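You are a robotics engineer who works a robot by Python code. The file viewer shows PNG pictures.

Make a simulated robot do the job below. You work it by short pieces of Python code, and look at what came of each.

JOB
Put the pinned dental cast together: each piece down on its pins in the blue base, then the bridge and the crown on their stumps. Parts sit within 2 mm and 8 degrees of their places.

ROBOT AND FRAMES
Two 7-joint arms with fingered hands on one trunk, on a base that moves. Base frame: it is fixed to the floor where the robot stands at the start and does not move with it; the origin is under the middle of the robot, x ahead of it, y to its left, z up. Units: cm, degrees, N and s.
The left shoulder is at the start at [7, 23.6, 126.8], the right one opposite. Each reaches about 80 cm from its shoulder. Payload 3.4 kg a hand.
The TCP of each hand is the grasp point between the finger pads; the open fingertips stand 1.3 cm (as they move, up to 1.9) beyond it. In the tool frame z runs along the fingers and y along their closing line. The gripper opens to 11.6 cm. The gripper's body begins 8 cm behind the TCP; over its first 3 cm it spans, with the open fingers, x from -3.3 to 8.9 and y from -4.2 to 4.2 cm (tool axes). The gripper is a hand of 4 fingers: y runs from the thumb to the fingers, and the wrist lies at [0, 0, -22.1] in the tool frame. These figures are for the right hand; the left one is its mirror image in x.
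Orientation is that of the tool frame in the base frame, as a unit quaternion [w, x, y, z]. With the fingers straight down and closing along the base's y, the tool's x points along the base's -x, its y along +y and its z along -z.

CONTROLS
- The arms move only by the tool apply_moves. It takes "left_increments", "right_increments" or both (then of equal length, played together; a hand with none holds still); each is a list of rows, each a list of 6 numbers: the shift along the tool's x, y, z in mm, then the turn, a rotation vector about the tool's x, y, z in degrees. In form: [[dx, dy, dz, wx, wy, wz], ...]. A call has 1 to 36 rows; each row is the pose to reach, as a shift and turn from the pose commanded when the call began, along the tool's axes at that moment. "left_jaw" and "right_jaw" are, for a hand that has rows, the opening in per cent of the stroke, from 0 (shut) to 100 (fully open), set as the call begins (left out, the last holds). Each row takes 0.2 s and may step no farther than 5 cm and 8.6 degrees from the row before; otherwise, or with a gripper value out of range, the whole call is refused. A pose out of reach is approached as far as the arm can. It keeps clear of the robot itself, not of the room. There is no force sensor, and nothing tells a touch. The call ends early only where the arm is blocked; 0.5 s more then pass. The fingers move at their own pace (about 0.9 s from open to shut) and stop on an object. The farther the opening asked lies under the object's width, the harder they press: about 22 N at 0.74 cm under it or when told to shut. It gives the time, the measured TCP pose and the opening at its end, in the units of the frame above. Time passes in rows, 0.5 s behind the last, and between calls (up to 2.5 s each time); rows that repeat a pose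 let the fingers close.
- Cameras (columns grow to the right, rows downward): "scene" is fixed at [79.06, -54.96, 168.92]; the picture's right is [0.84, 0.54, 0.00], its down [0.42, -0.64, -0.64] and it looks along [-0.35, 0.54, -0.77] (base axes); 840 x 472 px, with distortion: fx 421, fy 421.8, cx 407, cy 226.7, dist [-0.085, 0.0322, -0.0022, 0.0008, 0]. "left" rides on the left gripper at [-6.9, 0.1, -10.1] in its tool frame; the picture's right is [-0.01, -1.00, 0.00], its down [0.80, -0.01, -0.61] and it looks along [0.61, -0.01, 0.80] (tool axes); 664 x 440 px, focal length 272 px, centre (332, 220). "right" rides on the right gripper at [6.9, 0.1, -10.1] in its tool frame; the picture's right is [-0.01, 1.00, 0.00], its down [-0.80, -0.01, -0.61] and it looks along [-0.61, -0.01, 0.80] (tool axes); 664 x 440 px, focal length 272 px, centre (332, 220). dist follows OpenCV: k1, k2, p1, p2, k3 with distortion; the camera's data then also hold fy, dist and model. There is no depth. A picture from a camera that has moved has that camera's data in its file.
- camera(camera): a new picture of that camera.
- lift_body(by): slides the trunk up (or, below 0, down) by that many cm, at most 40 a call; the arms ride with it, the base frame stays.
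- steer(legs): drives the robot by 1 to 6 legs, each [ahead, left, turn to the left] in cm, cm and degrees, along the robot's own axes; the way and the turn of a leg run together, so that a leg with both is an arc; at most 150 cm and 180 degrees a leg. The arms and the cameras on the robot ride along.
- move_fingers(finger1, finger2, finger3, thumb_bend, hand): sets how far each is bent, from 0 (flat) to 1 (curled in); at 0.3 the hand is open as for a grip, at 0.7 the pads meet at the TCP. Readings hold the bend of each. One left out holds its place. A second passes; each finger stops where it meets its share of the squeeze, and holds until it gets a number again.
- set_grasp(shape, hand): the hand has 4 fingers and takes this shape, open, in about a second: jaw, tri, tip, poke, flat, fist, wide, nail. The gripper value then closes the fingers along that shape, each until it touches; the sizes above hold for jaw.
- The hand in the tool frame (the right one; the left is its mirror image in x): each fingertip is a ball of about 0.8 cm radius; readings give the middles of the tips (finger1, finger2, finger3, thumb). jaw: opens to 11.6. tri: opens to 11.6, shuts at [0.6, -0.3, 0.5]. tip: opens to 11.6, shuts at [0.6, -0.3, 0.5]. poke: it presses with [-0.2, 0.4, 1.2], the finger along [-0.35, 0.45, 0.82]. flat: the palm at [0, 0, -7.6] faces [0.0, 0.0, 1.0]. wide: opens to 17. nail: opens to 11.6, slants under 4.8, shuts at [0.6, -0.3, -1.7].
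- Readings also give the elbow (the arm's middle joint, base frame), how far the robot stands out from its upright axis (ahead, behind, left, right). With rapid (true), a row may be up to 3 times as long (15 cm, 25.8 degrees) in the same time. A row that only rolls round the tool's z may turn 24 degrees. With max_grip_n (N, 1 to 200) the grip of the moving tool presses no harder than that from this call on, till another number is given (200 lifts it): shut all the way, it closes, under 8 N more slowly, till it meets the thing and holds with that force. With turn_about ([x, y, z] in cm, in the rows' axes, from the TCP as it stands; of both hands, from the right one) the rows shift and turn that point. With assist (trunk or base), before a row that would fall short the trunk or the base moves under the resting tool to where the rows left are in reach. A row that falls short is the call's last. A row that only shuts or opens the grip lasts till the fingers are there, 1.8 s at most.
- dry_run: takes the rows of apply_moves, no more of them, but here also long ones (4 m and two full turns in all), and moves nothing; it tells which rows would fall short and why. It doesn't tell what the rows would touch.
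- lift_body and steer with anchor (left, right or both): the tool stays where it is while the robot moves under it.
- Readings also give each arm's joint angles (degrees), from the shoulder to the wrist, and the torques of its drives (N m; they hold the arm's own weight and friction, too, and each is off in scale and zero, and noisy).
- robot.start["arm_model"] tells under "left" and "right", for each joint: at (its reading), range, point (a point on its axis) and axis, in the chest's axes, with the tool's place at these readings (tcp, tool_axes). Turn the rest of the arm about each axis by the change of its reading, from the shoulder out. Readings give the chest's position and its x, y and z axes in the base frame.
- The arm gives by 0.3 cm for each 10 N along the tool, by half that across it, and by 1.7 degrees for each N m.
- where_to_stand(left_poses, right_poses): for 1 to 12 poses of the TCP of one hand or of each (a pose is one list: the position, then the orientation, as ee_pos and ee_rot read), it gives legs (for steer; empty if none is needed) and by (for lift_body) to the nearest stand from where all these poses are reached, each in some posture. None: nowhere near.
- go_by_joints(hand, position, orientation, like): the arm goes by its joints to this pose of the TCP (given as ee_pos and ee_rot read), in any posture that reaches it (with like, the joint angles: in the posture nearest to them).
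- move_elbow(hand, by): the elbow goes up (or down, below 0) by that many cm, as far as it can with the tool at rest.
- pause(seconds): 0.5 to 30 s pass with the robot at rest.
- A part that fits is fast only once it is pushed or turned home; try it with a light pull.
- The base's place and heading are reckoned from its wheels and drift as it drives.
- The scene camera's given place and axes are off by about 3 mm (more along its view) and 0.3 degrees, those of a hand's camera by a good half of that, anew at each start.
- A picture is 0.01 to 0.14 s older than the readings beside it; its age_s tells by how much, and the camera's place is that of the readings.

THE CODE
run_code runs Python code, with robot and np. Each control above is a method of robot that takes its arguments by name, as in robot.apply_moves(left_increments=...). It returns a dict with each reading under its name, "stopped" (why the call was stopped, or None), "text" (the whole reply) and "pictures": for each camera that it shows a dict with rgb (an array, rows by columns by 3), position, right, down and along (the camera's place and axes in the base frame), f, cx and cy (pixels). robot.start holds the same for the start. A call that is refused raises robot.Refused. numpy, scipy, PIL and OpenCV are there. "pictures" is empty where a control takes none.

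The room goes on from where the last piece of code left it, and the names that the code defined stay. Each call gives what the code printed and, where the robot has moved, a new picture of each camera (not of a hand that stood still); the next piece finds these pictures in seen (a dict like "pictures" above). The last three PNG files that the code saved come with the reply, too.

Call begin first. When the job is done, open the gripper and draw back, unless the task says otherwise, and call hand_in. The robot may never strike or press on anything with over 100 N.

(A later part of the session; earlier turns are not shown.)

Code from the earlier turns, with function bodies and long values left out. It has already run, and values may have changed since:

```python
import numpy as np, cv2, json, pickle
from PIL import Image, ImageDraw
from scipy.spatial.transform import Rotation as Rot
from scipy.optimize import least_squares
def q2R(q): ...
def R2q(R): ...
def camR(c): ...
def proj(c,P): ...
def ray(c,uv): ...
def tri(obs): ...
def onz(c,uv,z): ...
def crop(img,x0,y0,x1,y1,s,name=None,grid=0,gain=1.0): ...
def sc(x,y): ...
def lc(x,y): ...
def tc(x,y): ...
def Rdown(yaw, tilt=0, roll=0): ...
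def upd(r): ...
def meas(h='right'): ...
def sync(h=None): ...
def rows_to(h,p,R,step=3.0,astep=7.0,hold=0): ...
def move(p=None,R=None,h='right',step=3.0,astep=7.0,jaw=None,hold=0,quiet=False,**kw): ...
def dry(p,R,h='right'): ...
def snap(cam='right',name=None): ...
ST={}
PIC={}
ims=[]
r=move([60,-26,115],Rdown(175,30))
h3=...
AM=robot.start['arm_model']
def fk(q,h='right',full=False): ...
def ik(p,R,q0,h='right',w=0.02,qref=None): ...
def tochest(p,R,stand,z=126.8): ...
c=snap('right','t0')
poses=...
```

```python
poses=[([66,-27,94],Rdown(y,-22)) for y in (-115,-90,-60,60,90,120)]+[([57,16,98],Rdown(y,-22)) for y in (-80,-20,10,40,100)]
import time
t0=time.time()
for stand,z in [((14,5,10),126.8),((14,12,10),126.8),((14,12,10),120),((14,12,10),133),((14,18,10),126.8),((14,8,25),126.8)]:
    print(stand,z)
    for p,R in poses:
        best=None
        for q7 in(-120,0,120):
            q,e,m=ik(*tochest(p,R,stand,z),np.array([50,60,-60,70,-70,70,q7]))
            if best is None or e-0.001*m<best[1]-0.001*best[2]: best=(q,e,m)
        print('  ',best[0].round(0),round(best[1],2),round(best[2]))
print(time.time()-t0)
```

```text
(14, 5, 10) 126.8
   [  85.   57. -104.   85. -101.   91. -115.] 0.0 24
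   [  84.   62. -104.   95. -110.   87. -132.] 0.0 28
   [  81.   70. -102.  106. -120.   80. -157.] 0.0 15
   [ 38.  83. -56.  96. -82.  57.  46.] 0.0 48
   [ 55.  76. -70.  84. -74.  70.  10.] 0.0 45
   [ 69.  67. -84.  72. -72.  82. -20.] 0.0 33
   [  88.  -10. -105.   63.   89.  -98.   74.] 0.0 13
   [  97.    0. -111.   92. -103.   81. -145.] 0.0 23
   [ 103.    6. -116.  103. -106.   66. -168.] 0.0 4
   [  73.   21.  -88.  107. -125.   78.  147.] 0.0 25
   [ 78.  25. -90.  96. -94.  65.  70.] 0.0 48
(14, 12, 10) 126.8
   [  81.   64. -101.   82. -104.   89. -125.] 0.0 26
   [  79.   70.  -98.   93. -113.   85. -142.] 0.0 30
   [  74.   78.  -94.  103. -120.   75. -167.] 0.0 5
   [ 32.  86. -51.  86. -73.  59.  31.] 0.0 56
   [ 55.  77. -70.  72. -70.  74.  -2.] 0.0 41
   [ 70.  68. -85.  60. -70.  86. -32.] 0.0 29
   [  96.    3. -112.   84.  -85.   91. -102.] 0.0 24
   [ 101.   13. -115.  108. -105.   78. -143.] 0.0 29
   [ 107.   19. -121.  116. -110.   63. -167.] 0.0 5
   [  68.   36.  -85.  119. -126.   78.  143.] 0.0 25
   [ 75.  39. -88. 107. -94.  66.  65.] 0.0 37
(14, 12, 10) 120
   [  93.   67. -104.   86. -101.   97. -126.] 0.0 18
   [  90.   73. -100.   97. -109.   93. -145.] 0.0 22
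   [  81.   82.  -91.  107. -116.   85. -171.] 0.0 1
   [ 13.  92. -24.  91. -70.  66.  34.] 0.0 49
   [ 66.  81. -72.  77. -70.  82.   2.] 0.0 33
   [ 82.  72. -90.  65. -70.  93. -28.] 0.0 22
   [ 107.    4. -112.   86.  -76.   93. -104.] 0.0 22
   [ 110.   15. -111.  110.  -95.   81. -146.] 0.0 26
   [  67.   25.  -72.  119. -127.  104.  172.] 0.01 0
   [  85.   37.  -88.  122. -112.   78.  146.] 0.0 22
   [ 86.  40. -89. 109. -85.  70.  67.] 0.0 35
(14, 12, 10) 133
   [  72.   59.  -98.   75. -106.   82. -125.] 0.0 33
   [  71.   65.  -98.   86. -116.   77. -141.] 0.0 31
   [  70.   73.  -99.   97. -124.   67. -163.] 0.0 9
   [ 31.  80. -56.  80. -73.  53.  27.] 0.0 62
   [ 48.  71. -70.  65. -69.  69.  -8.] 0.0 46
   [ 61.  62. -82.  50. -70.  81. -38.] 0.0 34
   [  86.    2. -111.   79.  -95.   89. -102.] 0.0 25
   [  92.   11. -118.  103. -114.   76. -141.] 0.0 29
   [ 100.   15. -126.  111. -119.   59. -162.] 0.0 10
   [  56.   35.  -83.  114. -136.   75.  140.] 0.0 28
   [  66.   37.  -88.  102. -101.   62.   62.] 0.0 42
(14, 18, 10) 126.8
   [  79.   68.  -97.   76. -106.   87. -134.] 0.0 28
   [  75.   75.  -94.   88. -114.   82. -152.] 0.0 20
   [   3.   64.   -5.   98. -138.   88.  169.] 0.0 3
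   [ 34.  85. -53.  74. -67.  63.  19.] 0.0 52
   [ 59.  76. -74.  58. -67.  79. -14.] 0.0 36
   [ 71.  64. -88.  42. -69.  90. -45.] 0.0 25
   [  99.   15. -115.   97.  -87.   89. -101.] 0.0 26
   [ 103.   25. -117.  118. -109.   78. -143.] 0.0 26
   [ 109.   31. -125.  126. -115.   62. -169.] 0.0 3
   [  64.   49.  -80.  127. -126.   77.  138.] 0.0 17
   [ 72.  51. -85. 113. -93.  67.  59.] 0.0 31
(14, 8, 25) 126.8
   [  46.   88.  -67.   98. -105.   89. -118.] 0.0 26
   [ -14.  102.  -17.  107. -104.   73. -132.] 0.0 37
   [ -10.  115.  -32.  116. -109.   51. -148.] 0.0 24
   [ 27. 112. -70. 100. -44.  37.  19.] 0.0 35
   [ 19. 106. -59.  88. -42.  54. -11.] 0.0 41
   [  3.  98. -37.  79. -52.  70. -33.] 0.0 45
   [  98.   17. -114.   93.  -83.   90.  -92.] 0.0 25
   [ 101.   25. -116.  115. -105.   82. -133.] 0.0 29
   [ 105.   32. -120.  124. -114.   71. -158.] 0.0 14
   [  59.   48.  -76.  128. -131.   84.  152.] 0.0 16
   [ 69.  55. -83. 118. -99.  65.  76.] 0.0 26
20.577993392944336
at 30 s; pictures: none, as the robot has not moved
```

```python
poses=[([68,-27,94],Rdown(y,-22)) for y in (-100,-65,45,80,95)]+[([57,16,98],Rdown(y,-22)) for y in (-15,10,35,100)]
for stand,z in [((14,2,12),126.8),((14,5,15),126.8),((13,0,20),126.8),((13,3,15),131)]:
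    print(stand,z)
    for p,R in poses:
        best=None
        for q7 in(-100,50):
            q,e,m=ik(*tochest(p,R,stand,z),np.array([50,60,-60,70,90,-70,q7]))
            if best is None or e-0.001*m<best[1]-0.001*best[2]: best=(q,e,m)
        print('  ',best[0].round(0),round(best[1],2),round(best[2]))
r=move([45,-24,118],Rdown(120,0))
r=move([45,-24,118],Rdown(40,-10))
print(r['right_joint angles'])
print(ik(*tochest([45,-24,116],Rdown(0,-22),(0,0,0)),np.array([60,60,-70,90,90,-70,0])))
```

```text
(14, 2, 12) 126.8
   [ 80.  57. -98.  87.  72. -91.  56.] 0.0 24
   [ 71.  65. -88. 102.  59. -86.  28.] 0.0 29
   [  25.   82.  -42.  102.   86.  -55. -108.] 0.0 42
   [  31.   72.  -39.   88.   95.  -72. -154.] 0.0 18
   [  39.   69.  -46.   81.   97.  -78. -170.] 0.0 2
   [  89.    0. -104.   89.   70.  -86.   29.] 0.0 23
   [  86.    8. -101.   98.   62.  -81.    6.] 0.0 31
   [ 80.  16. -95. 103.  58. -76. -22.] 0.0 39
   [  73.   22.  -85.   94.   81.  -69. -109.] 0.0 45
(14, 5, 15) 126.8
   [ 76.  66. -93.  91.  70. -91.  52.] 0.0 24
   [ 62.  74. -80. 104.  58. -84.  24.] 0.0 31
   [  27.   92.  -50.  101.   98.  -46. -116.] 0.0 43
   [   8.   76.  -17.   86.   97.  -72. -159.] 0.0 13
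   [ 115.   73. -147.   77.  133.  -61.  172.] 0.61 0
   [  92.   10. -107.  100.   70.  -85.   33.] 0.0 30
   [  87.   18. -102.  108.   61.  -81.    9.] 0.0 34
   [ 79.  27. -95. 112.  57. -76. -20.] 0.0 32
   [  72.   33.  -84.  102.   81.  -69. -108.] 0.0 42
(13, 0, 20) 126.8
   [ 76.  67. -94.  93.  72. -92.  59.] 0.0 23
   [ 63.  75. -82. 107.  59. -86.  31.] 0.0 29
   [  30.   96.  -56.  107.   94.  -42. -106.] 0.0 37
   [  -8.   83.   -8.   93.  102.  -64. -153.] 0.01 19
   [   7.   76.  -16.   87.   98.  -76. -168.] 0.0 4
   [  91.    7. -105.   91.   71.  -86.   32.] 0.0 29
   [  87.   15. -102.  100.   63.  -81.   10.] 0.0 34
   [ 80.  23. -95. 106.  58. -77. -18.] 0.0 38
   [  72.   30.  -83.   97.   80.  -68. -105.] 0.0 47
(13, 3, 15) 131
   [ 70.  59. -92.  83.  68. -87.  54.] 0.0 28
   [ 59.  67. -81.  98.  55. -81.  27.] 0.0 34
   [  13.   82.  -36.   96.   88.  -48. -113.] 0.0 48
   [  18.   70.  -29.   82.   93.  -69. -160.] 0.0 12
   [ 104.   67. -143.   75.  136.  -53.  172.] 0.02 0
   [  82.    6. -104.   90.   62.  -86.   29.] 0.0 29
   [ 77.  14. -99.  99.  54. -81.   5.] 0.0 34
   [ 70.  22. -92. 104.  50. -76. -24.] 0.0 39
   [  66.   27.  -83.   94.   77.  -66. -111.] 0.0 49
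right t 32.5 at [ 44.67 -23.98 118.01] err [-0.33  0.02  0.01] rot err [-0.2   0.11  0.25] w 11.56
right t 35.4 at [ 44.72 -23.97 118.05] err [-0.28  0.03  0.05] rot err [ 0.14  0.05 -0.21] w 11.56
[-28.1, 125.8, 40.6, 112.1, -58.9, 74.5, 91.5]
(array([105.796,  68.499, -87.94 , 125.622,  86.137, -88.362, -32.859]), np.float64(0.0012755328558603717), np.float64(18.378424389775276))
at 35 s; pictures: scene, right
```

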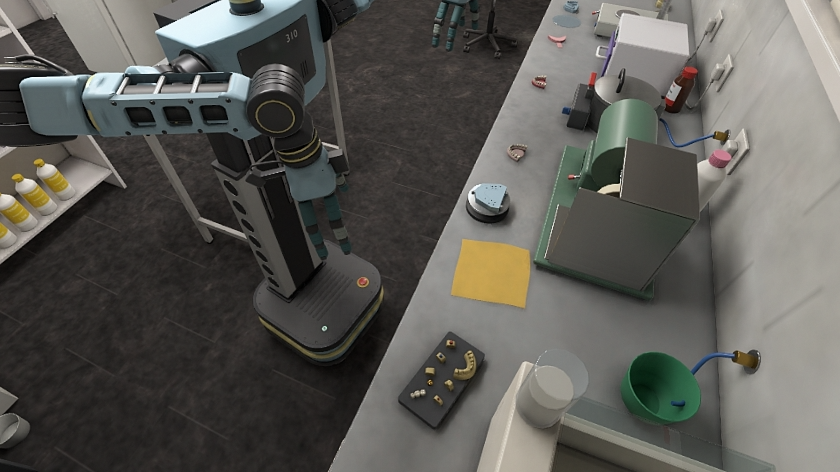

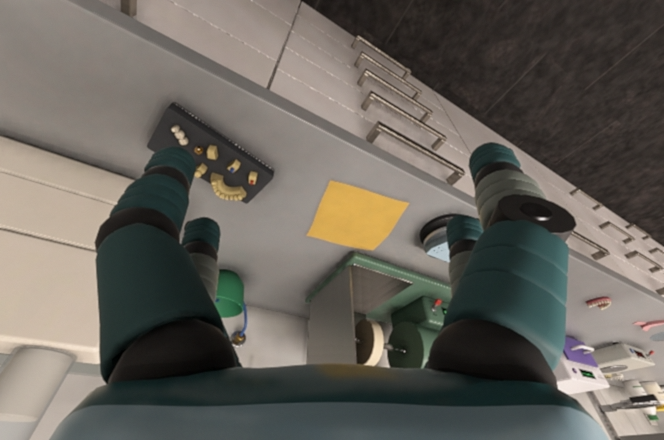

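```python
try:
    r=upd(robot.go_by_joints(hand='right',position=[45,-24,116],orientation=R2q(Rdown(0,-22)),like=[95,72,-82,122,86,-85,-30]))
    print(r['text']); sync('right')
except robot.Refused as e: print('refused',e)
```

```text
time: 40.0
left_ee_pos: [34.88, 35.12, 122.03]
left_ee_rot: [-0.001, 0.0, 1.0, 0.0]
left_grip_width: 11.58
left_shape: jaw
left_bend: [0.3, 0.3, 0.3, 0.3]
left_fingertips: [[-1.96, 6.63, 0.45], [1.88, 6.59, 0.41], [1.89, -6.53, 0.51], [-1.89, -6.63, 0.47]]
left_joint angles: [124.6, 83.2, -93.2, 118.9, -70.2, 114.8, -50.0]
left_joint torques: [5.71, -3.66, 4.94, -2.15, 0.12, 0.01, -0.05]
left_elbow: [12.08, 50.51, 130.97]
right_ee_pos: [45.02, -23.92, 115.92]
right_ee_rot: [0.191, 0.0, 0.982, 0.0]
right_grip_width: 11.56
right_shape: jaw
right_bend: [0.3, 0.3, 0.3, 0.3]
right_fingertips: [[1.9, 6.61, 0.55], [-1.96, 6.55, 0.53], [-1.94, -6.64, 0.5], [1.95, -6.54, 0.4]]
right_joint angles: [93.4, 68.8, -74.9, 127.3, 83.2, -92.1, -32.5]
right_joint torques: [7.64, -0.1, 5.52, -1.05, -0.23, 0.21, -0.05]
right_elbow: [19.33, -48.04, 128.95]
trunk travel left (down, up): [-77.5, 16.5]
robot x, y, heading: [-0.04, 0.12, -0.1]
stands out: [48.0, 26.3, 56.9, 54.8]
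chest position: [0.16, -0.01, 127.33]
chest axes: [[1.0, 0.0, -0.0019], [0.0, 1.0, -0.0003], [0.0019, 0.0003, 1.0]]
at 40 s; pictures: scene, right
```

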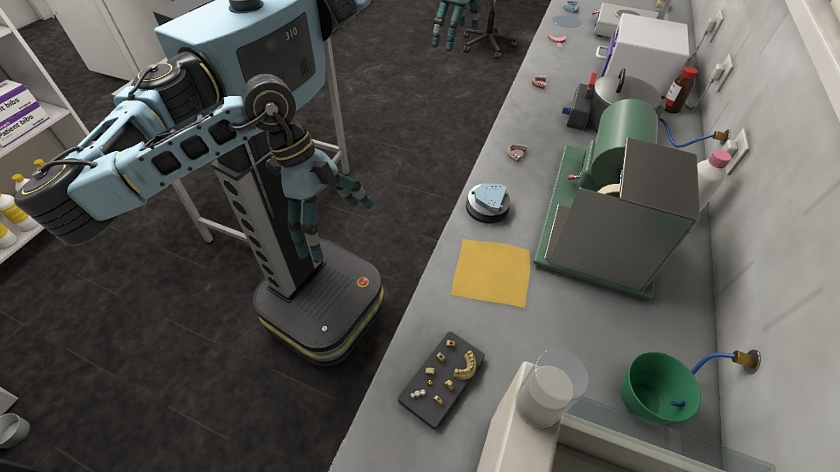

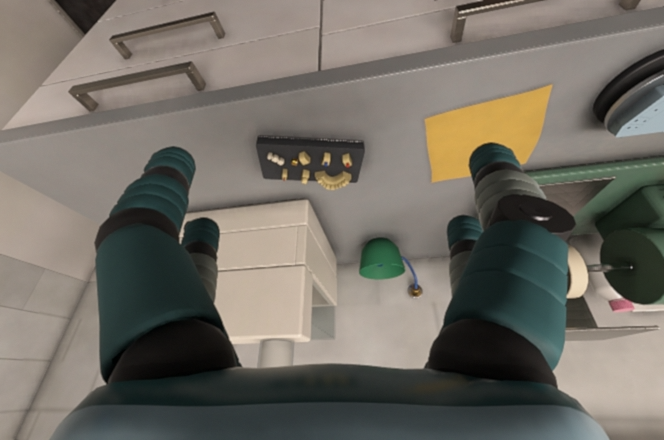

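```python
r=upd(robot.steer(legs=[[0,2,0],[14,0,0],[0,0,14]])); print(r['text']); sync()
```

```text
time: 43.3
left_ee_pos: [39.36, 44.41, 122.07]
left_ee_rot: [-0.001, -0.119, 0.993, 0.0]
left_grip_width: 11.58
left_shape: jaw
left_bend: [0.3, 0.3, 0.3, 0.3]
left_fingertips: [[-1.96, 6.63, 0.45], [1.88, 6.59, 0.41], [1.89, -6.53, 0.51], [-1.89, -6.63, 0.47]]
left_joint angles: [124.6, 83.2, -93.2, 118.9, -70.1, 114.9, -50.0]
left_joint torques: [6.63, -3.46, 5.08, -2.18, 0.15, 0.04, -0.11]
left_elbow: [14.01, 53.72, 130.79]
right_ee_pos: [63.17, -10.88, 115.97]
right_ee_rot: [0.19, -0.117, 0.975, 0.023]
right_grip_width: 11.56
right_shape: jaw
right_bend: [0.3, 0.3, 0.3, 0.3]
right_fingertips: [[1.9, 6.61, 0.55], [-1.96, 6.55, 0.53], [-1.94, -6.64, 0.5], [1.95, -6.54, 0.4]]
right_joint angles: [93.4, 68.9, -74.9, 127.4, 83.2, -92.0, -32.6]
right_joint torques: [7.71, -0.78, 5.39, -1.24, -0.32, 0.15, -0.02]
right_elbow: [43.77, -40.27, 128.81]
trunk travel left (down, up): [-78.0, 16.0]
robot x, y, heading: [13.2, 2.21, 13.5]
stands out: [48.0, 26.3, 56.9, 54.8]
chest position: [13.94, 2.09, 127.38]
chest axes: [[0.972, 0.235, -0.0017], [-0.235, 0.972, -0.0005], [0.0015, 0.0009, 1.0]]
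at 43 s; pictures: scene, right, left
```

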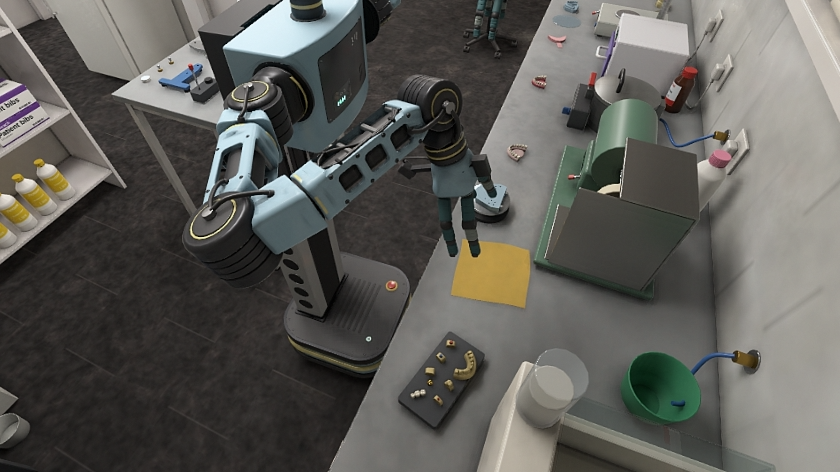

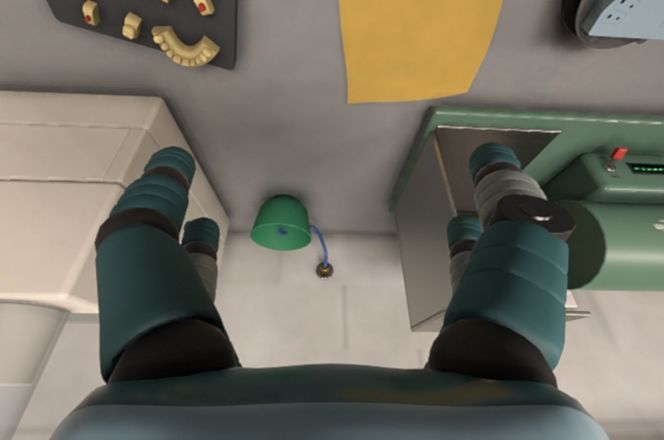

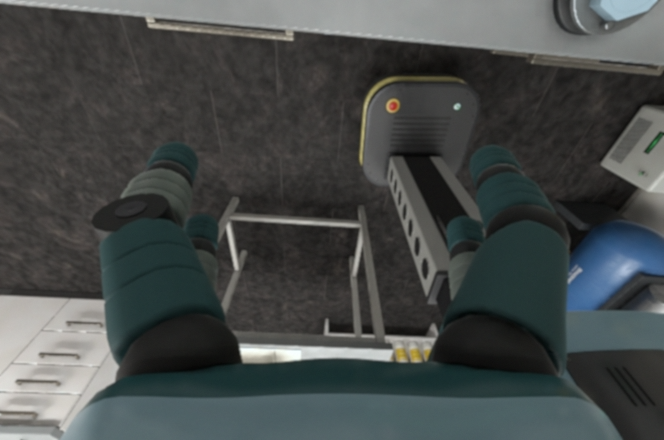

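```python
Rr=seen['right'];S=seen['scene']
print('hood',tri([(S,(622,200)),(Rr,(412,331))]),tri([(S,(547,256)),(Rr,(436,126))]))
print('box',tri([(S,(524,362)),(Rr,(162,97))]),tri([(S,(524,362)),(Rr,(96,312))]))
print(dry([55,14,108],Rdown(10,0)))
r=move([55,14,110],Rdown(10,0))
r=move([56,16,101],Rdown(10,0))
print(r['right_joint angles'],r['right_elbow'])
c=snap('right','b0'); crop(c['rgb'],200,80,464,300,4,'a.png',grid=20)
```

```text
hood (array([ 83.427,   3.889, 118.523]), [4.49, 7.28]) (array([75.369,  7.53 , 92.828]), [3.12, 4.98])
box (array([ 77.617, -23.519,  98.901]), [24.88, 46.45]) (array([ 80.873, -28.248, 117.217]), [9.14, 15.39])
every row is in reach
right fingertips at the last pose, as now bent (base frame): [[52.0, 20.3, 107.5], [55.7, 20.9, 107.5], [58.0, 7.9, 107.5], [54.3, 7.2, 107.6]]
right t 45.7 at [ 54.95  14.14 109.69] err [-0.05  0.14 -0.31] rot err [ 0.01 -0.11  0.1 ] w 11.56
right t 47.0 at [ 56.15  16.02 101.  ] err [0.15 0.02 0.  ] rot err [ 0.01 -0.11  0.1 ] w 11.56
[83.2, 9.3, -89.7, 85.7, 83.1, -88.7, -10.1] [53.14, -14.6, 124.53]
at 47 s; pictures: scene, right, a.png
```

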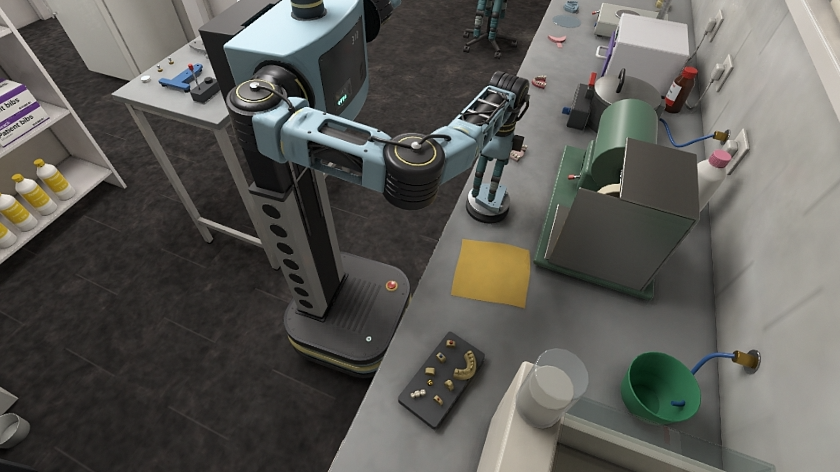

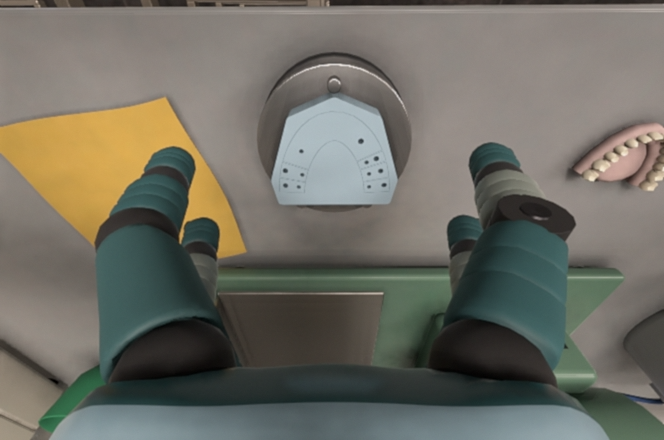

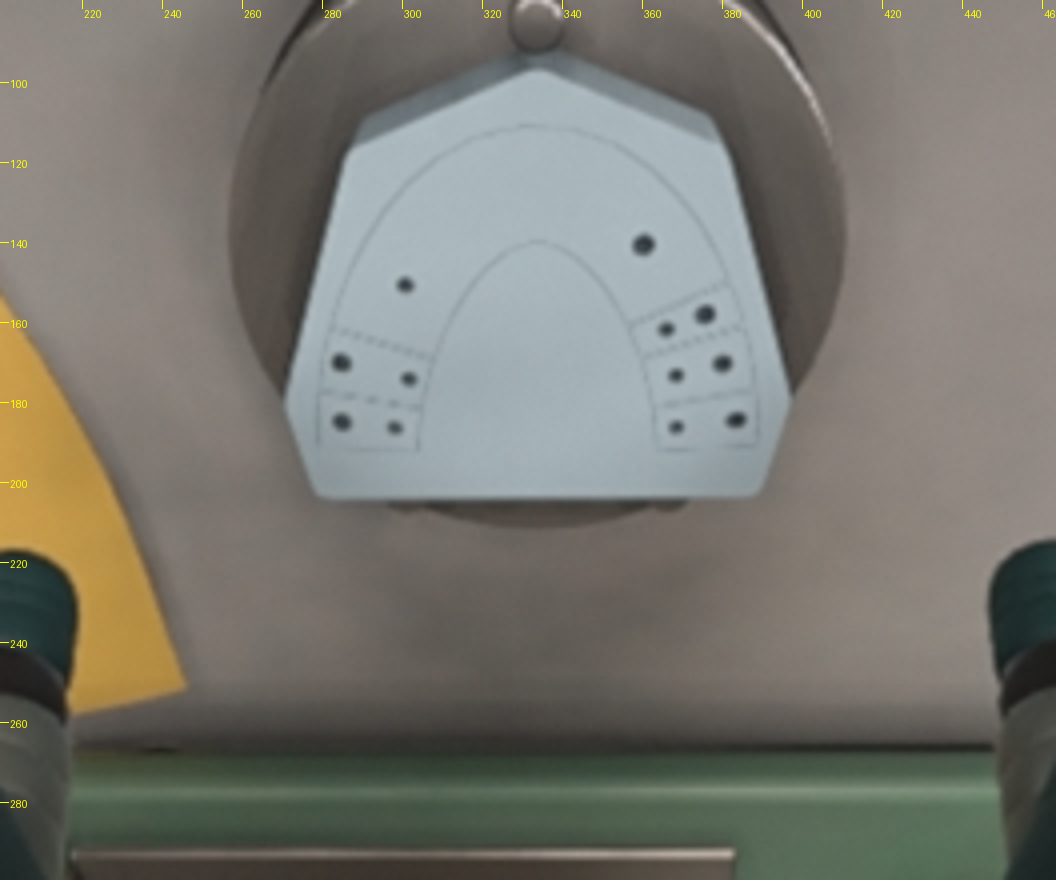

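```python
views=[((55,16,99.5),10,0),((55,16,99.5),10,-22),((53,18,99.5),10,-22),((54,13,99.5),-15,-22),((56,15,100),-45,0),((54,17,103),-20,10),((55,15,99.5),40,-22),((56,15,99.5),70,-10),((57,14,99.5),100,-22),((57,16,100),100,10),((56,16,100),55,15),((56,16,104),10,15)]
for i,(p,y,t) in enumerate(views):
    d=dry(p,Rdown(y,t))
    if not d.startswith('every'): print(i,d); continue
    r=move(p,Rdown(y,t),hold=2); print(r['right_joint angles'])
    snap('right','b%d'%(i+1))
ims=[cv2.resize(PIC['b%d'%i]['rgb'],(332,220)) for i in range(1,13) if 'b%d'%i in PIC]
while len(ims)%4: ims.append(ims[0]*0)
Image.fromarray(np.vstack([np.hstack(ims[i:i+4]) for i in range(0,len(ims),4)])).save('a.png')
```

```text
right t 47.9 at [55.02 15.92 99.58] err [ 0.02 -0.08  0.08] rot err [ 0.12 -0.1   0.1 ] w 11.56
[81.7, 9.5, -90.8, 87.7, 81.6, -87.4, -8.1]
right t 49.2 at [55.01 15.92 99.56] err [ 0.01 -0.08  0.06] rot err [-0.01  0.24  0.17] w 11.56
[84.6, 10.7, -98.3, 104.0, 60.8, -85.6, 10.1]
right t 50.1 at [52.92 18.07 99.64] err [-0.08  0.07  0.14] rot err [-0.01  0.24  0.17] w 11.56
[83.9, 5.8, -97.9, 102.1, 60.7, -87.2, 12.6]
right t 51.5 at [53.93 13.07 99.48] err [-0.07  0.07 -0.02] rot err [-0.13  0.17  0.11] w 11.56
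[81.8, 9.1, -95.9, 103.7, 62.2, -97.3, 33.6]
right t 53.1 at [55.96 14.97 99.94] err [-0.04 -0.03 -0.06] rot err [ 0.    0.   -0.03] w 11.56
[76.3, 11.0, -83.4, 88.0, 76.2, -93.2, 44.4]
right t 54.5 at [ 54.04  17.02 103.02] err [0.04 0.02 0.02] rot err [ 0.03 -0.22 -0.35] w 11.56
[76.6, 9.0, -78.3, 84.2, 85.0, -94.7, 17.7]
right t 57.1 at [55.04 15.15 99.4 ] err [ 0.04  0.15 -0.1 ] rot err [-0.11 -0.13  0.01] w 11.56
[79.2, 21.4, -93.5, 111.5, 57.4, -77.8, -22.9]
right t 58.8 at [56.01 15.12 99.38] err [ 0.01  0.12 -0.12] rot err [ 0.04 -0.06  0.06] w 11.56
[82.4, 18.8, -92.4, 98.1, 78.2, -77.1, -66.3]
right t 60.7 at [57.09 14.07 99.41] err [ 0.09  0.07 -0.09] rot err [ 0.1  -0.11 -0.02] w 11.56
[77.4, 29.5, -88.3, 100.6, 84.3, -66.2, -106.5]
right t 62.6 at [ 57.12  16.17 100.04] err [0.12 0.17 0.04] rot err [-0.11  0.21 -0.09] w 11.56
[87.9, 0.3, -96.8, 74.1, 87.8, -92.7, -102.2]
right t 64.6 at [ 56.12  16.08 100.04] err [0.12 0.08 0.04] rot err [-0.17 -0.05  0.16] w 11.56
[85.1, -3.2, -94.2, 63.5, 93.6, -97.8, -64.4]
right t 66.5 at [ 56.13  16.09 104.02] err [0.13 0.09 0.02] rot err [-0.32 -0.04 -0.12] w 11.56
[87.0, 4.6, -89.4, 69.7, 100.9, -94.8, -20.8]
at 67 s; pictures: scene, right, a.png
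```

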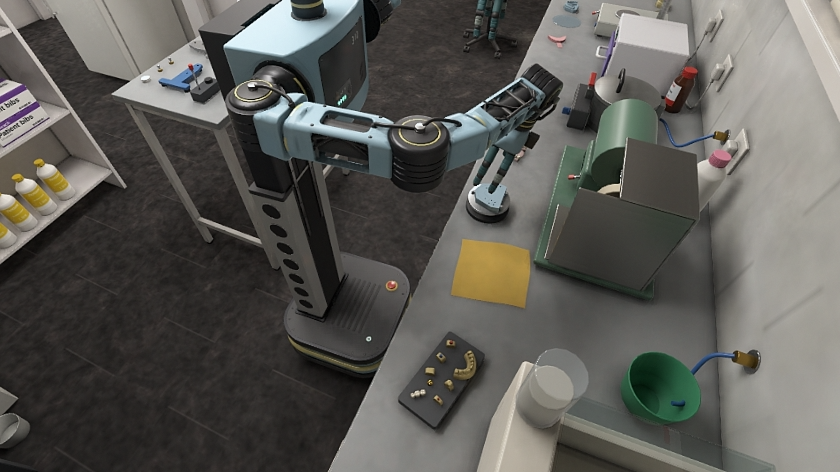

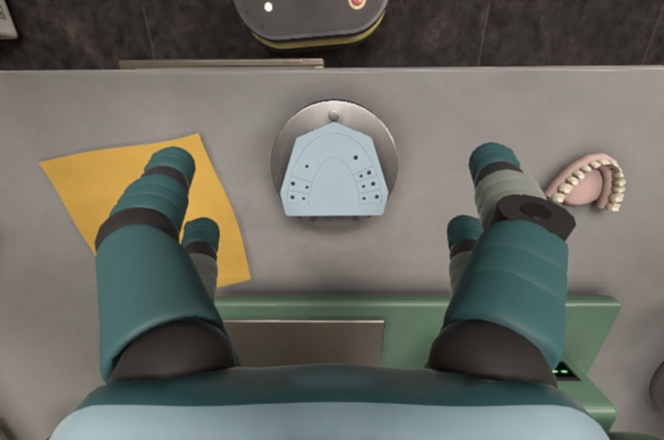

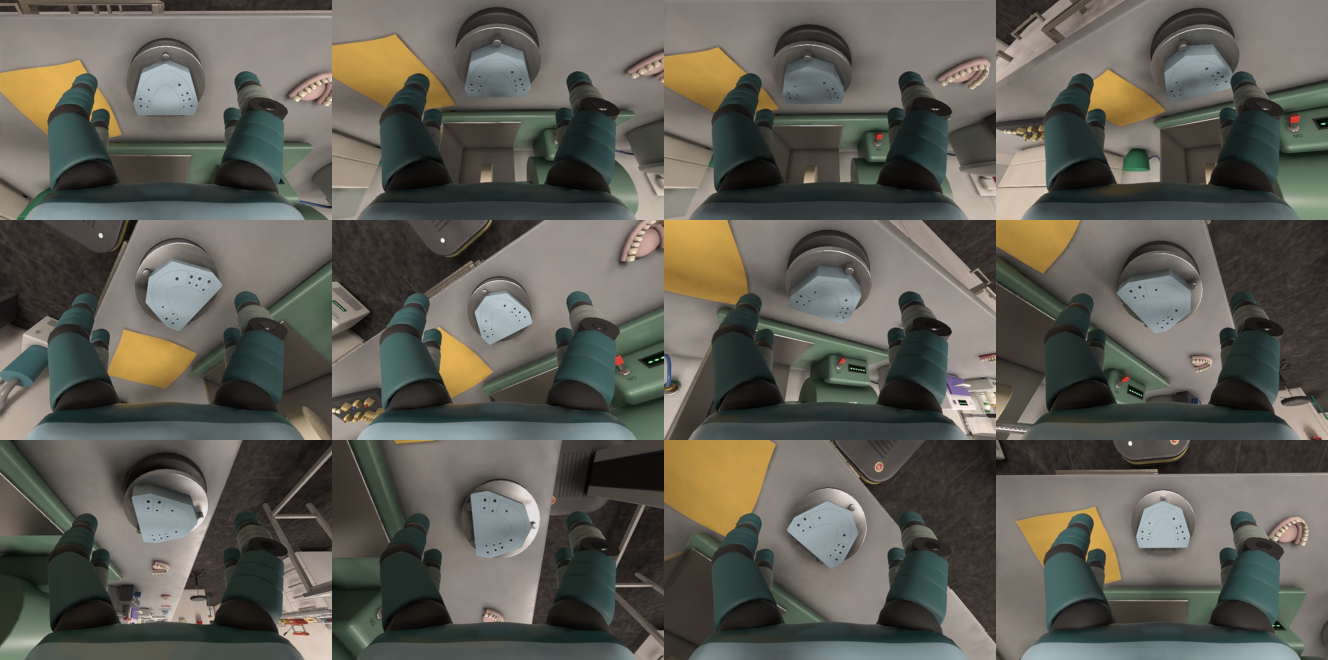

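```python
h4=r'''
from scipy import ndimage as ndi
def blobs(img,x0,y0,x1,y1,thr=14):
    g=img.astype(float).mean(2); bg=cv2.medianBlur(g.astype(np.uint8),15).astype(float)
    d=bg-g; ds=ndi.gaussian_filter(d,1.0)
    mx=(ds==ndi.maximum_filter(ds,5))&(ds>thr)
    out=[]
    for y,x in zip(*np.nonzero(mx)):
        if x0<x<x1 and y0<y<y1:
            w=d[y-4:y+5,x-4:x+5].copy()
            if w.shape!=(9,9): continue
            w=np.clip(w-0.35*d[y,x],0,None); lab,n=ndi.label(w>0); w=w*(lab==lab[4,4])
            if w.sum()<=0: continue
            yy,xx=np.mgrid[-4:5,-4:5]; out.append((x+(w*xx).sum()/w.sum(),y+(w*yy).sum()/w.sum(),ds[y,x]))
    return np.array(out)
def match_holes(c,H,rad=10,tol=2.0,thr=14):
    pr=proj(c,H); lo=pr.min(0)-rad-4; hi=pr.max(0)+rad+4
    B=blobs(c['rgb'],max(5,lo[0]),max(5,lo[1]),min(658,hi[0]),min(434,hi[1]),thr)
    best=(-1,None)
    for i in range(len(pr)):
        for b in B:
            s=b[:2]-pr[i]
            if np.linalg.norm(s)<rad:
                D=np.linalg.norm((pr+s)[:,None]-B[None,:,:2],axis=2).min(1); sc=np.exp(-(D/tol)**2).sum()
                if sc>best[0]: best=(sc,s)
    if best[1] is None: return {}
    D=np.linalg.norm((pr+best[1])[:,None]-B[None,:,:2],axis=2)
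    return {i:B[D[i].argmin(),:2] for i in range(len(pr)) if D[i].min()<tol*1.3}
'''
open('h4.py','w').write(h4); exec(h4)
HN=['A1','A2','L1o','L1i','L2o','L2i','L3o','L3i','R1o','R1i','R2o','R2i']
uv0=[(360,140),(300.5,150.5),(375.5,157.5),(366,161.5),(380,170),(368.5,173),(383.5,184),(368.5,186),(284.5,170),(301.5,174),(285,185),(298,186)]
H0=np.array([onz(PIC['b0'],u,96.1) for u in uv0])
OB={}
for i in range(13):
    n='b%d'%i; OB[n]=match_holes(PIC[n],H0,rad=12); 
    c=PIC[n]; 
    print(n,len(OB[n]),np.mean([OB[n][k]-proj(c,H0[k])[0] for k in OB[n]],0), c['right_R'].T@(c['position']-c['right_p']), Rot.from_matrix(c['right_R'].T@camR(c)).as_euler('xyz',degrees=True))
for k in range(12):
    p,e=tri([(PIC[n],OB[n][k]) for n in OB if k in OB[n]]); print(HN[k],p,e)
```

```text
b0 12 [0.257 0.408] [  6.948   0.112 -10.064] [-37.369  -0.1    90.405]
b1 12 [1.269 1.403] [  6.836   0.234 -10.124] [-37.359  -0.151  90.362]
b2 12 [-0.34  -5.784] [  6.941   0.11  -10.018] [-37.387   0.153  90.609]
b3 12 [ 4.166 -6.458] [ 6.917  0.023 -9.847] [-37.403   0.111  90.579]
b4 12 [-0.493 -6.514] [  6.908  -0.007 -10.133] [-37.385   0.043  90.624]
b5 12 [ 7.207 -0.878] [  6.866   0.216 -10.11 ] [-37.387   0.017  90.609]
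b6 12 [2.602 0.978] [ 6.858 -0.054 -9.968] [-37.375   0.04   90.448]
b7 12 [-2.622 -5.017] [  6.766   0.16  -10.096] [-37.346  -0.065  90.54 ]
b8 12 [-7.109 -7.113] [  6.879   0.025 -10.076] [-37.184   0.155  90.519]
b9 3 [-3.922 -4.482] [  6.885   0.174 -10.003] [-37.384   0.072  90.654]
b10 12 [-8.14  -4.538] [ 6.853  0.258 -9.944] [-37.358  -0.05   90.596]
b11 12 [-4.781  1.869] [  6.857   0.08  -10.009] [-37.405   0.083  90.623]
b12 12 [0.373 3.463] [  7.025   0.082 -10.105] [-37.385  -0.037  90.401]
A1 [55.093 17.607 95.236] [0.73, 2.15, 0.78, 2.04, 1.13, 1.69, 1.13, 1.59, 1.49, 0.52, 0.23, 0.57]
A2 [56.321 14.155 95.252] [0.67, 2.11, 0.82, 2.28, 1.22, 1.25, 0.92, 1.92, 1.59, 0.34, 0.4, 0.51]
L1o [56.027 18.81  95.23 ] [0.72, 2.13, 0.7, 2.08, 1.12, 1.82, 1.16, 1.32, 1.43, 0.6, 0.23, 0.49]
L1i [56.305 18.247 95.345] [0.4, 2.18, 1.18, 2.36, 1.44, 2.25, 0.85, 0.43, 2.37, 3.93, 1.16, 0.47, 0.31]
L2o [56.802 19.305 95.228] [0.71, 2.01, 0.74, 1.88, 0.95, 1.83, 1.15, 1.23, 1.42, 0.62, 0.23, 0.41]
L2i [57.05  18.6   95.356] [0.43, 2.01, 1.17, 2.3, 1.47, 2.29, 0.74, 0.19, 2.44, 4.29, 1.32, 0.65, 0.22]
L3o [57.767 19.819 95.221] [0.59, 2.03, 0.47, 1.86, 1.11, 1.91, 1.1, 1.09, 1.37, 0.7, 0.25, 0.32]
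L3i [57.964 18.837 95.394] [0.53, 1.84, 1.53, 2.5, 1.66, 2.36, 0.77, 0.29, 2.78, 5.46, 1.56, 0.72, 0.36]
R1o [57.799 13.27  95.256] [0.52, 2.04, 0.81, 2.22, 1.28, 1.16, 0.86, 2.01, 1.62, 0.31, 0.34, 0.47]
R1i [57.911 14.376 95.248] [0.62, 2.09, 0.72, 2.04, 1.1, 1.23, 0.87, 1.77, 1.58, 0.4, 0.27, 0.34]
R2o [58.894 13.36  95.251] [0.52, 1.94, 0.97, 1.89, 0.84, 1.17, 0.77, 1.83, 1.6, 0.41, 0.45, 0.39]
R2i [58.859 14.23  95.251] [0.54, 1.99, 0.72, 2.08, 1.09, 1.31, 0.82, 1.7, 1.57, 0.43, 0.28, 0.36]
at 67 s; pictures: none, as the robot has not moved
```

```python
H0=np.array([onz(PIC['b0'],u,95.25) for u in uv0])
for i in range(13):
    n='b%d'%i; OB[n]=match_holes(PIC[n],H0,rad=6)
print([len(v) for v in OB.values()])
allr=[c for c in PIC.values() if c['cam']=='right']
MP=np.mean([c['right_R'].T@(c['position']-c['right_p']) for c in allr],0)
MR=Rot.from_matrix([c['right_R'].T@camR(c) for c in allr]).mean().as_matrix()
print(MP,MR)
def toolpose(c,h='right'):
    # average of the two independent readings of the hand pose
    MP_,MR_=(MP,MR) if h=='right' else (MPL,MRL)
    R1=c[h+'_R'];R2=camR(c)@MR_.T
    R=Rot.from_matrix([R1,R2]).mean().as_matrix()
    return (c[h+'_p']+c['position']-R@MP_)/2,R
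def mkcam(p,R,f=272.2,rgb=None):
    return dict(position=p,right=R[:,0],down=R[:,1],along=R[:,2],f=f,cx=332.,cy=220.,rgb=rgb)
def rv(v): return Rot.from_rotvec(v,degrees=True).as_matrix()
names=list(OB); TP={n:toolpose(PIC[n]) for n in names}
def unpack(x):
    return x[:36].reshape(12,3),x[36:42],x[42:45],x[45:].reshape(-1,6)
def res(x,ret=False):
    H,m,ex,d=unpack(x); out=[];pix=[]
    for n,dd in zip(names,d):
        p,R=TP[n]; p=p+dd[:3]; R=rv(dd[3:])@R
        cam=mkcam(p+R@(MP+m[:3]),R@rv(m[3:])@MR,272.2+ex[0]); cam['cx']+=ex[1]; cam['cy']+=ex[2]
        ks=list(OB[n]); e=proj(cam,H[ks])-np.array([OB[n][k] for k in ks]); pix.append(e.ravel())
        out+= [e.ravel()/0.1,dd[:3]/0.05,dd[3:]/0.1]
    out+=[m[:3]/0.2,m[3:]/0.2,ex/np.array([0.3,0.5,0.5])]
    return np.concatenate(pix) if ret else np.concatenate(out)
x0=np.r_[H0.ravel(),np.zeros(9+6*len(names))]
s=least_squares(res,x0,loss='soft_l1'); H,m,ex,d=unpack(s.x)
print('rms',np.sqrt((res(s.x,True)**2).mean())); print(m,ex); print(d)
cov=np.linalg.inv(s.jac.T@s.jac); print('sd',np.sqrt(np.diag(cov))[36:45],np.sqrt(np.diag(cov))[:3])
for k in range(12): print(HN[k],H[k])
for k in range(0,12,2):
    v=H[k]-H[k+1]; print(HN[k],np.linalg.norm(v).round(3),np.degrees(np.arctan2(v[1],v[0])).round(1))
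```

```text
[12, 12, 12, 12, 12, 12, 12, 12, 12, 12, 12, 12, 12]
[  6.863   0.068 -10.043] [[-0.009 -0.795 -0.607]
 [ 1.    -0.007 -0.005]
 [-0.001 -0.607  0.795]]
rms 0.052814411522658
[ 0.148  0.016 -0.064  0.002 -0.167  0.124] [ 0.047  0.012 -0.235]
[[ 0.036  0.007 -0.002  0.005 -0.017  0.001]
 [-0.038  0.007 -0.083 -0.014  0.01   0.036]
 [-0.014  0.064 -0.018  0.018 -0.044 -0.044]
 [ 0.019 -0.111 -0.051 -0.006  0.01  -0.049]
 [ 0.002 -0.014  0.025  0.003 -0.005 -0.03 ]
 [ 0.009  0.014 -0.023 -0.03   0.019  0.109]
 [-0.03   0.04   0.004  0.019  0.006 -0.018]
 [-0.021 -0.087  0.033  0.051  0.031  0.034]
 [ 0.024  0.006  0.061 -0.002  0.027  0.066]
 [-0.007  0.005  0.083 -0.04  -0.003 -0.086]
 [-0.022 -0.013  0.006  0.019 -0.001 -0.075]
 [ 0.035 -0.001  0.005  0.006 -0.017  0.008]
 [ 0.009  0.007 -0.032  0.001 -0.008  0.052]]
sd [0.07  0.039 0.114 0.102 0.137 0.17  0.299 0.405 0.495] [0.024 0.027 0.067]
A1 [55.103 17.62  95.164]
A2 [56.341 14.127 95.169]
L1o [56.047 18.831 95.167]
L1i [56.397 18.286 95.168]
L2o [56.833 19.332 95.167]
L2i [57.162 18.643 95.163]
L3o [57.808 19.847 95.164]
L3i [58.11  18.887 95.167]
R1o [57.838 13.228 95.172]
R1i [57.951 14.346 95.169]
R2o [58.942 13.315 95.173]
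R2i [58.91  14.195 95.174]
A1 3.706 109.5
L1o 0.647 122.7
L2o 0.763 115.5
L3o 1.006 107.5
R1o 1.124 -95.8
R2o 0.881 -87.9
at 67 s; pictures: none, as the robot has not moved
```

```python
CP=MP+m[:3]; CR=rv(m[3:])@MR; EX=ex.copy(); ZB=H[:,2].mean(); H[:,2]=ZB
def camfrom(p,R,rgb=None):
    c=mkcam(p+R@CP,R@CR,272.2+EX[0],rgb); c['cx']+=EX[1]; c['cy']+=EX[2]; c['tp']=p; c['tR']=R; return c
def cal(c):
    p,R=toolpose(c); return camfrom(p,R,c['rgb'])
CAM={}
for n,dd in zip(names,d):
    p,R=TP[n]; CAM[n]=camfrom(p+dd[:3],rv(dd[3:])@R,PIC[n]['rgb'])
def rect(c,cx,cy,z,half=4.5,s=100):
    # top view: up = +x, left = +y
    n=int(2*half*s); jj,ii=np.meshgrid(np.arange(n),np.arange(n))
    P=np.stack([cx+half-(ii+.5)/s,cy+half-(jj+.5)/s,np.full(ii.shape,z)],-1).reshape(-1,3)
    uv=proj(c,P).reshape(n,n,2).astype(np.float32)
    return cv2.remap(c['rgb'],uv[...,0],uv[...,1],cv2.INTER_CUBIC)
A=np.mean([rect(CAM[n],57,16.2,ZB,5,100).astype(float) for n in ['b0','b1','b5','b8','b10','b11']],0)
g=A.mean(2); hp=g-ndi.gaussian_filter(g,25)
Image.fromarray(np.clip(160+hp*8,0,255).astype(np.uint8)).save('base_top.png')
r=move([56,10,110],Rdown(10,0))
r=move([64,-24,108],Rdown(0,0))
r=move([66,-27,99],Rdown(0,0),hold=2); print(r['right_joint angles'],r['right_elbow'])
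c=snap('right','t1'); crop(c['rgb'],182,70,482,260,4,'a.png',grid=20)
```

```text
right t 67.8 at [ 56.09  10.12 109.98] err [ 0.09  0.12 -0.02] rot err [ 0.35 -0.08 -0.02] w 11.56
right t 71.5 at [ 64.   -23.96 108.09] err [0.   0.04 0.09] rot err [ 0.   -0.23 -0.11] w 11.56
right t 72.8 at [ 65.85 -26.73  98.93] err [-0.15  0.27 -0.07] rot err [ 0.   -0.11 -0.11] w 11.56
[77.0, 78.4, -87.2, 102.1, 85.3, -80.7, -52.4] [40.28, -42.8, 126.46]
at 73 s; pictures: scene, right, base_top.png, a.png
```

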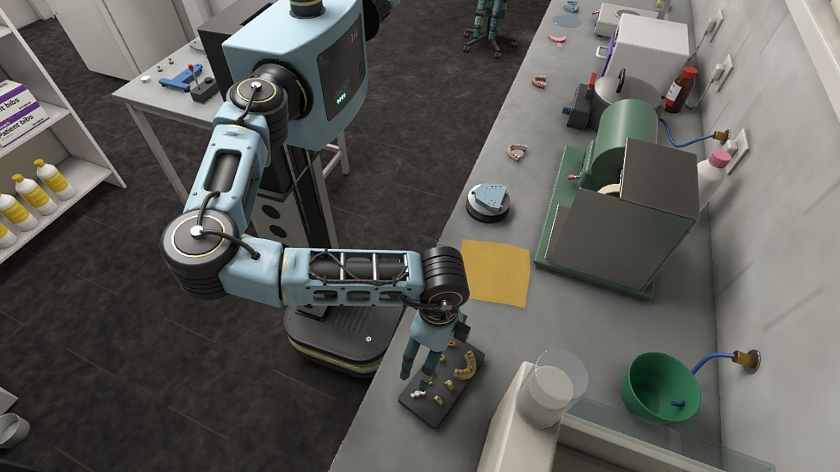

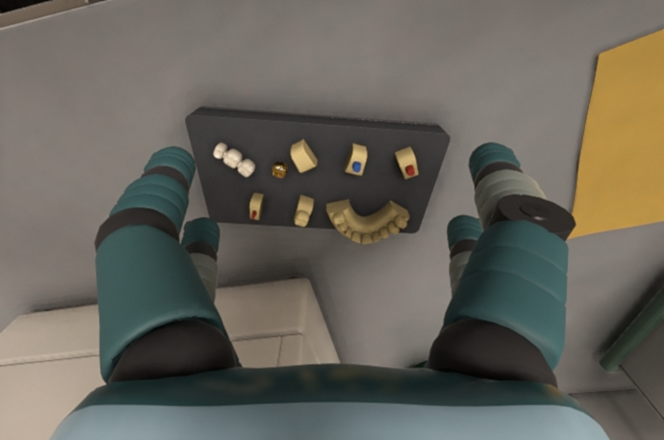

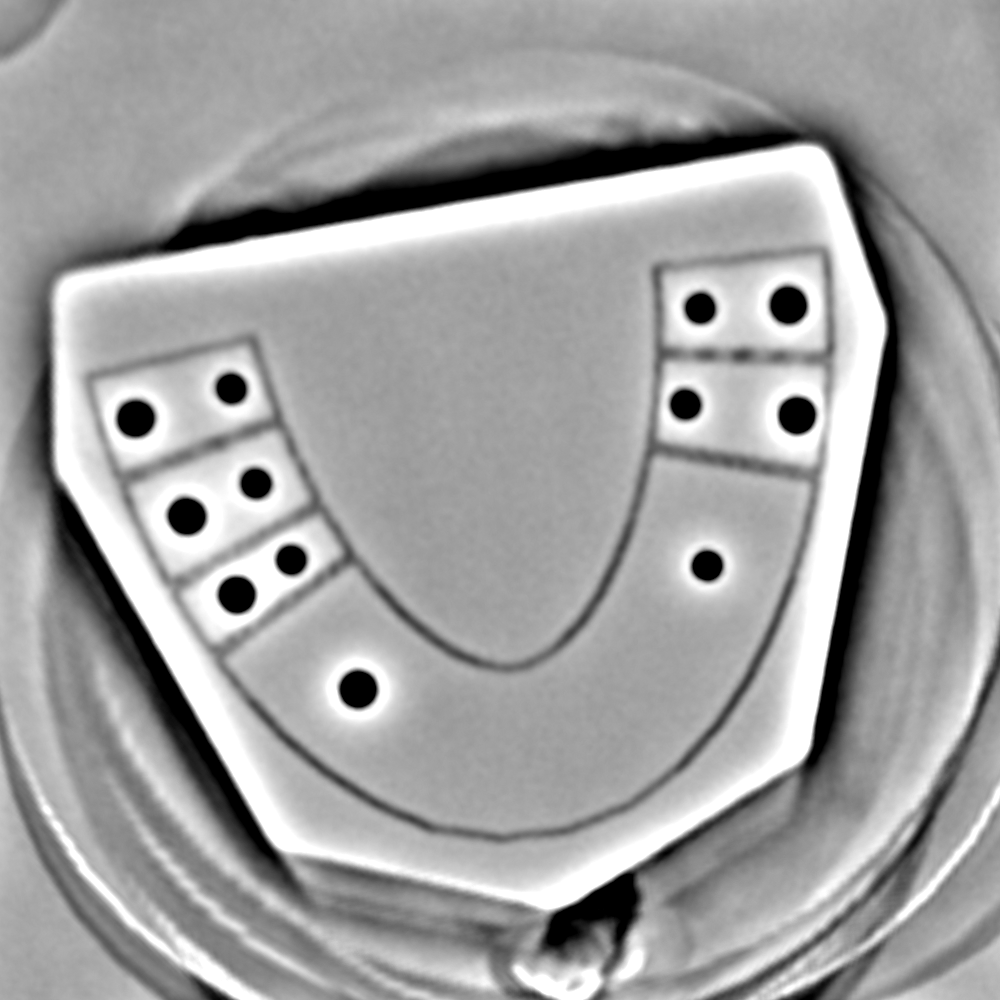

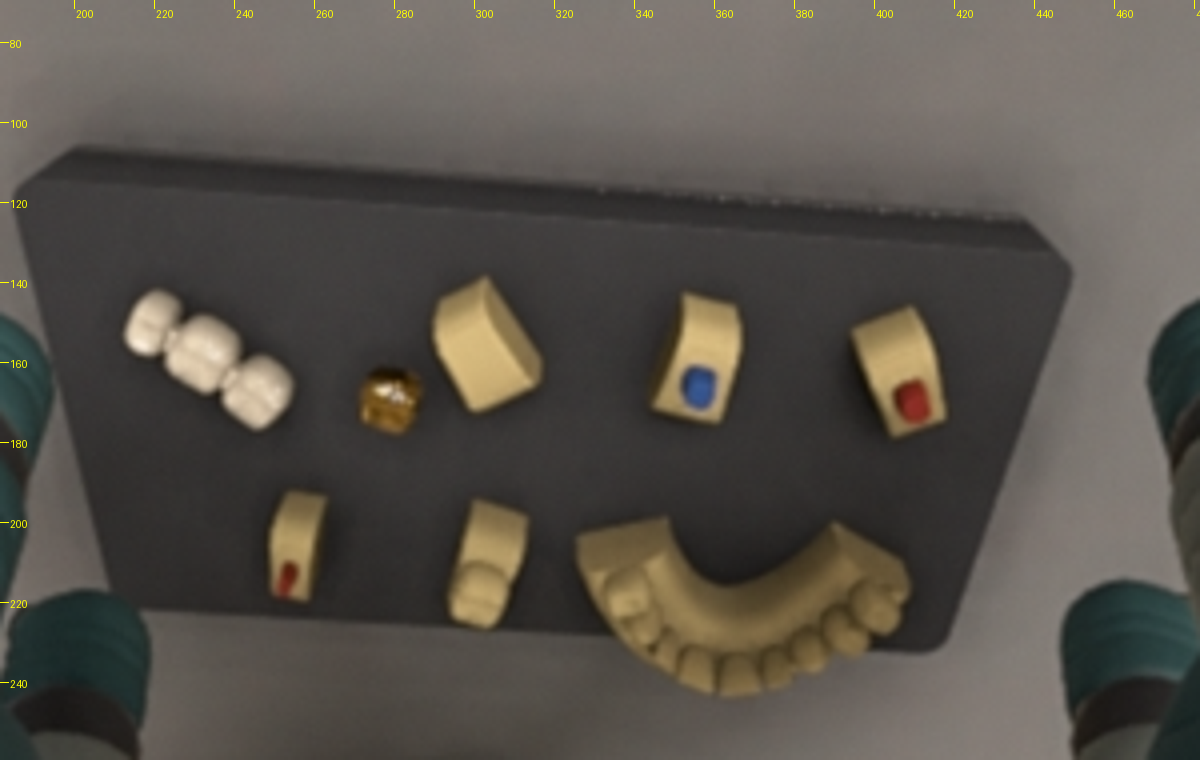

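```python
views=[((66,-27,97.5),0,-22),((66,-29,97.5),-45,-22),((68,-29,97.5),-90,-22),((68,-24,97.5),-90,-22),((68,-25,97.5),-90,0),((68,-27,98),-90,25),((67,-27,98),0,15),((67,-26,97.5),45,-22),((68,-25,97.5),80,-22),((68,-30,97.5),80,-22),((68,-28,97.5),80,0),((68,-27,98),80,25)]
for i,(p,y,t) in enumerate(views):
    d_=dry(p,Rdown(y,t))
    if not d_.startswith('every'): print(i,d_); continue
    r=move(p,Rdown(y,t),hold=2); print(r['right_joint angles'],r['right_elbow'])
    snap('right','t%d'%(i+2))
ims=[PIC['t%d'%i]['rgb'][20:280,166:498] for i in range(2,14) if 't%d'%i in PIC]
while len(ims)%4: ims.append(ims[0]*0)
Image.fromarray(np.vstack([np.hstack(ims[i:i+4]) for i in range(0,len(ims),4)])).save('a.png')
```

```text
right t 74.2 at [ 66.06 -26.83  97.51] err [0.06 0.17 0.01] rot err [ 0.23 -0.04  0.04] w 11.56
[71.1, 90.6, -90.1, 120.3, 62.4, -58.6, -38.0] [35.11, -45.44, 127.12]
right t 76.2 at [ 66.06 -28.88  97.51] err [0.06 0.12 0.01] rot err [ 0.25 -0.07 -0.1 ] w 11.56
[69.9, 81.6, -86.8, 116.5, 57.2, -79.0, 9.6] [38.47, -43.52, 125.63]
right t 78.1 at [ 67.83 -28.82  97.53] err [-0.17  0.18  0.03] rot err [-0.02  0.19  0.13] w 11.56
[72.8, 66.1, -85.8, 96.3, 66.2, -95.0, 45.2] [44.65, -39.31, 123.85]
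right t 79.2 at [ 67.97 -23.99  97.57] err [-0.03  0.01  0.07] rot err [-0.02  0.16 -0.03] w 11.56
[74.7, 59.4, -87.6, 96.2, 67.3, -97.5, 51.2] [46.54, -37.04, 123.75]
right t 80.6 at [ 68.02 -24.94  97.49] err [ 0.02  0.06 -0.01] rot err [-0.08 -0.41  0.16] w 11.56
[70.3, 72.0, -80.7, 96.7, 82.5, -81.0, 38.3] [42.41, -41.26, 124.76]
right t 81.9 at [ 67.95 -27.02  97.97] err [-0.05 -0.02 -0.03] rot err [-0.09 -0.1   0.06] w 11.56
[62.9, 80.5, -76.3, 86.6, 111.3, -69.6, 12.2] [38.71, -43.82, 125.39]
right t 85.2 at [ 66.87 -27.05  98.  ] err [-0.13 -0.05  0.  ] rot err [-0.01 -0.18 -0.11] w 11.56
[73.5, 65.5, -81.8, 81.3, 91.5, -95.0, -60.8] [44.79, -39.21, 124.0]
right t 87.5 at [ 67.08 -25.99  97.59] err [0.08 0.01 0.09] rot err [-0.26  0.07 -0.14] w 11.56
[63.9, 90.4, -80.8, 109.3, 89.7, -52.5, -104.0] [35.09, -45.47, 126.86]
right t 89.1 at [ 68.02 -25.01  97.53] err [ 0.02 -0.01  0.03] rot err [-0.14  0.05  0.01] w 11.56
[64.1, 81.5, -77.5, 94.2, 104.5, -65.0, -149.8] [38.44, -43.82, 124.84]
right t 90.1 at [ 67.81 -29.96  97.55] err [-0.19  0.04  0.05] rot err [-0.07 -0.   -0.17] w 11.56
[62.4, 84.8, -76.7, 89.1, 108.9, -66.5, -158.9] [37.25, -44.73, 125.62]
right t 91.4 at [ 68.03 -27.78  97.42] err [ 0.03  0.22 -0.08] rot err [ 0.18  0.15 -0.3 ] w 11.56
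[67.7, 74.8, -77.8, 94.7, 83.7, -81.0, -136.4] [41.37, -41.95, 125.1]
right t 92.8 at [ 67.95 -26.9   97.97] err [-0.05  0.1  -0.03] rot err [ 0.06 -0.11 -0.2 ] w 11.56
[77.1, 60.2, -88.8, 92.2, 69.3, -101.0, -123.8] [46.4, -37.46, 123.84]
at 93 s; pictures: scene, right, a.png
```

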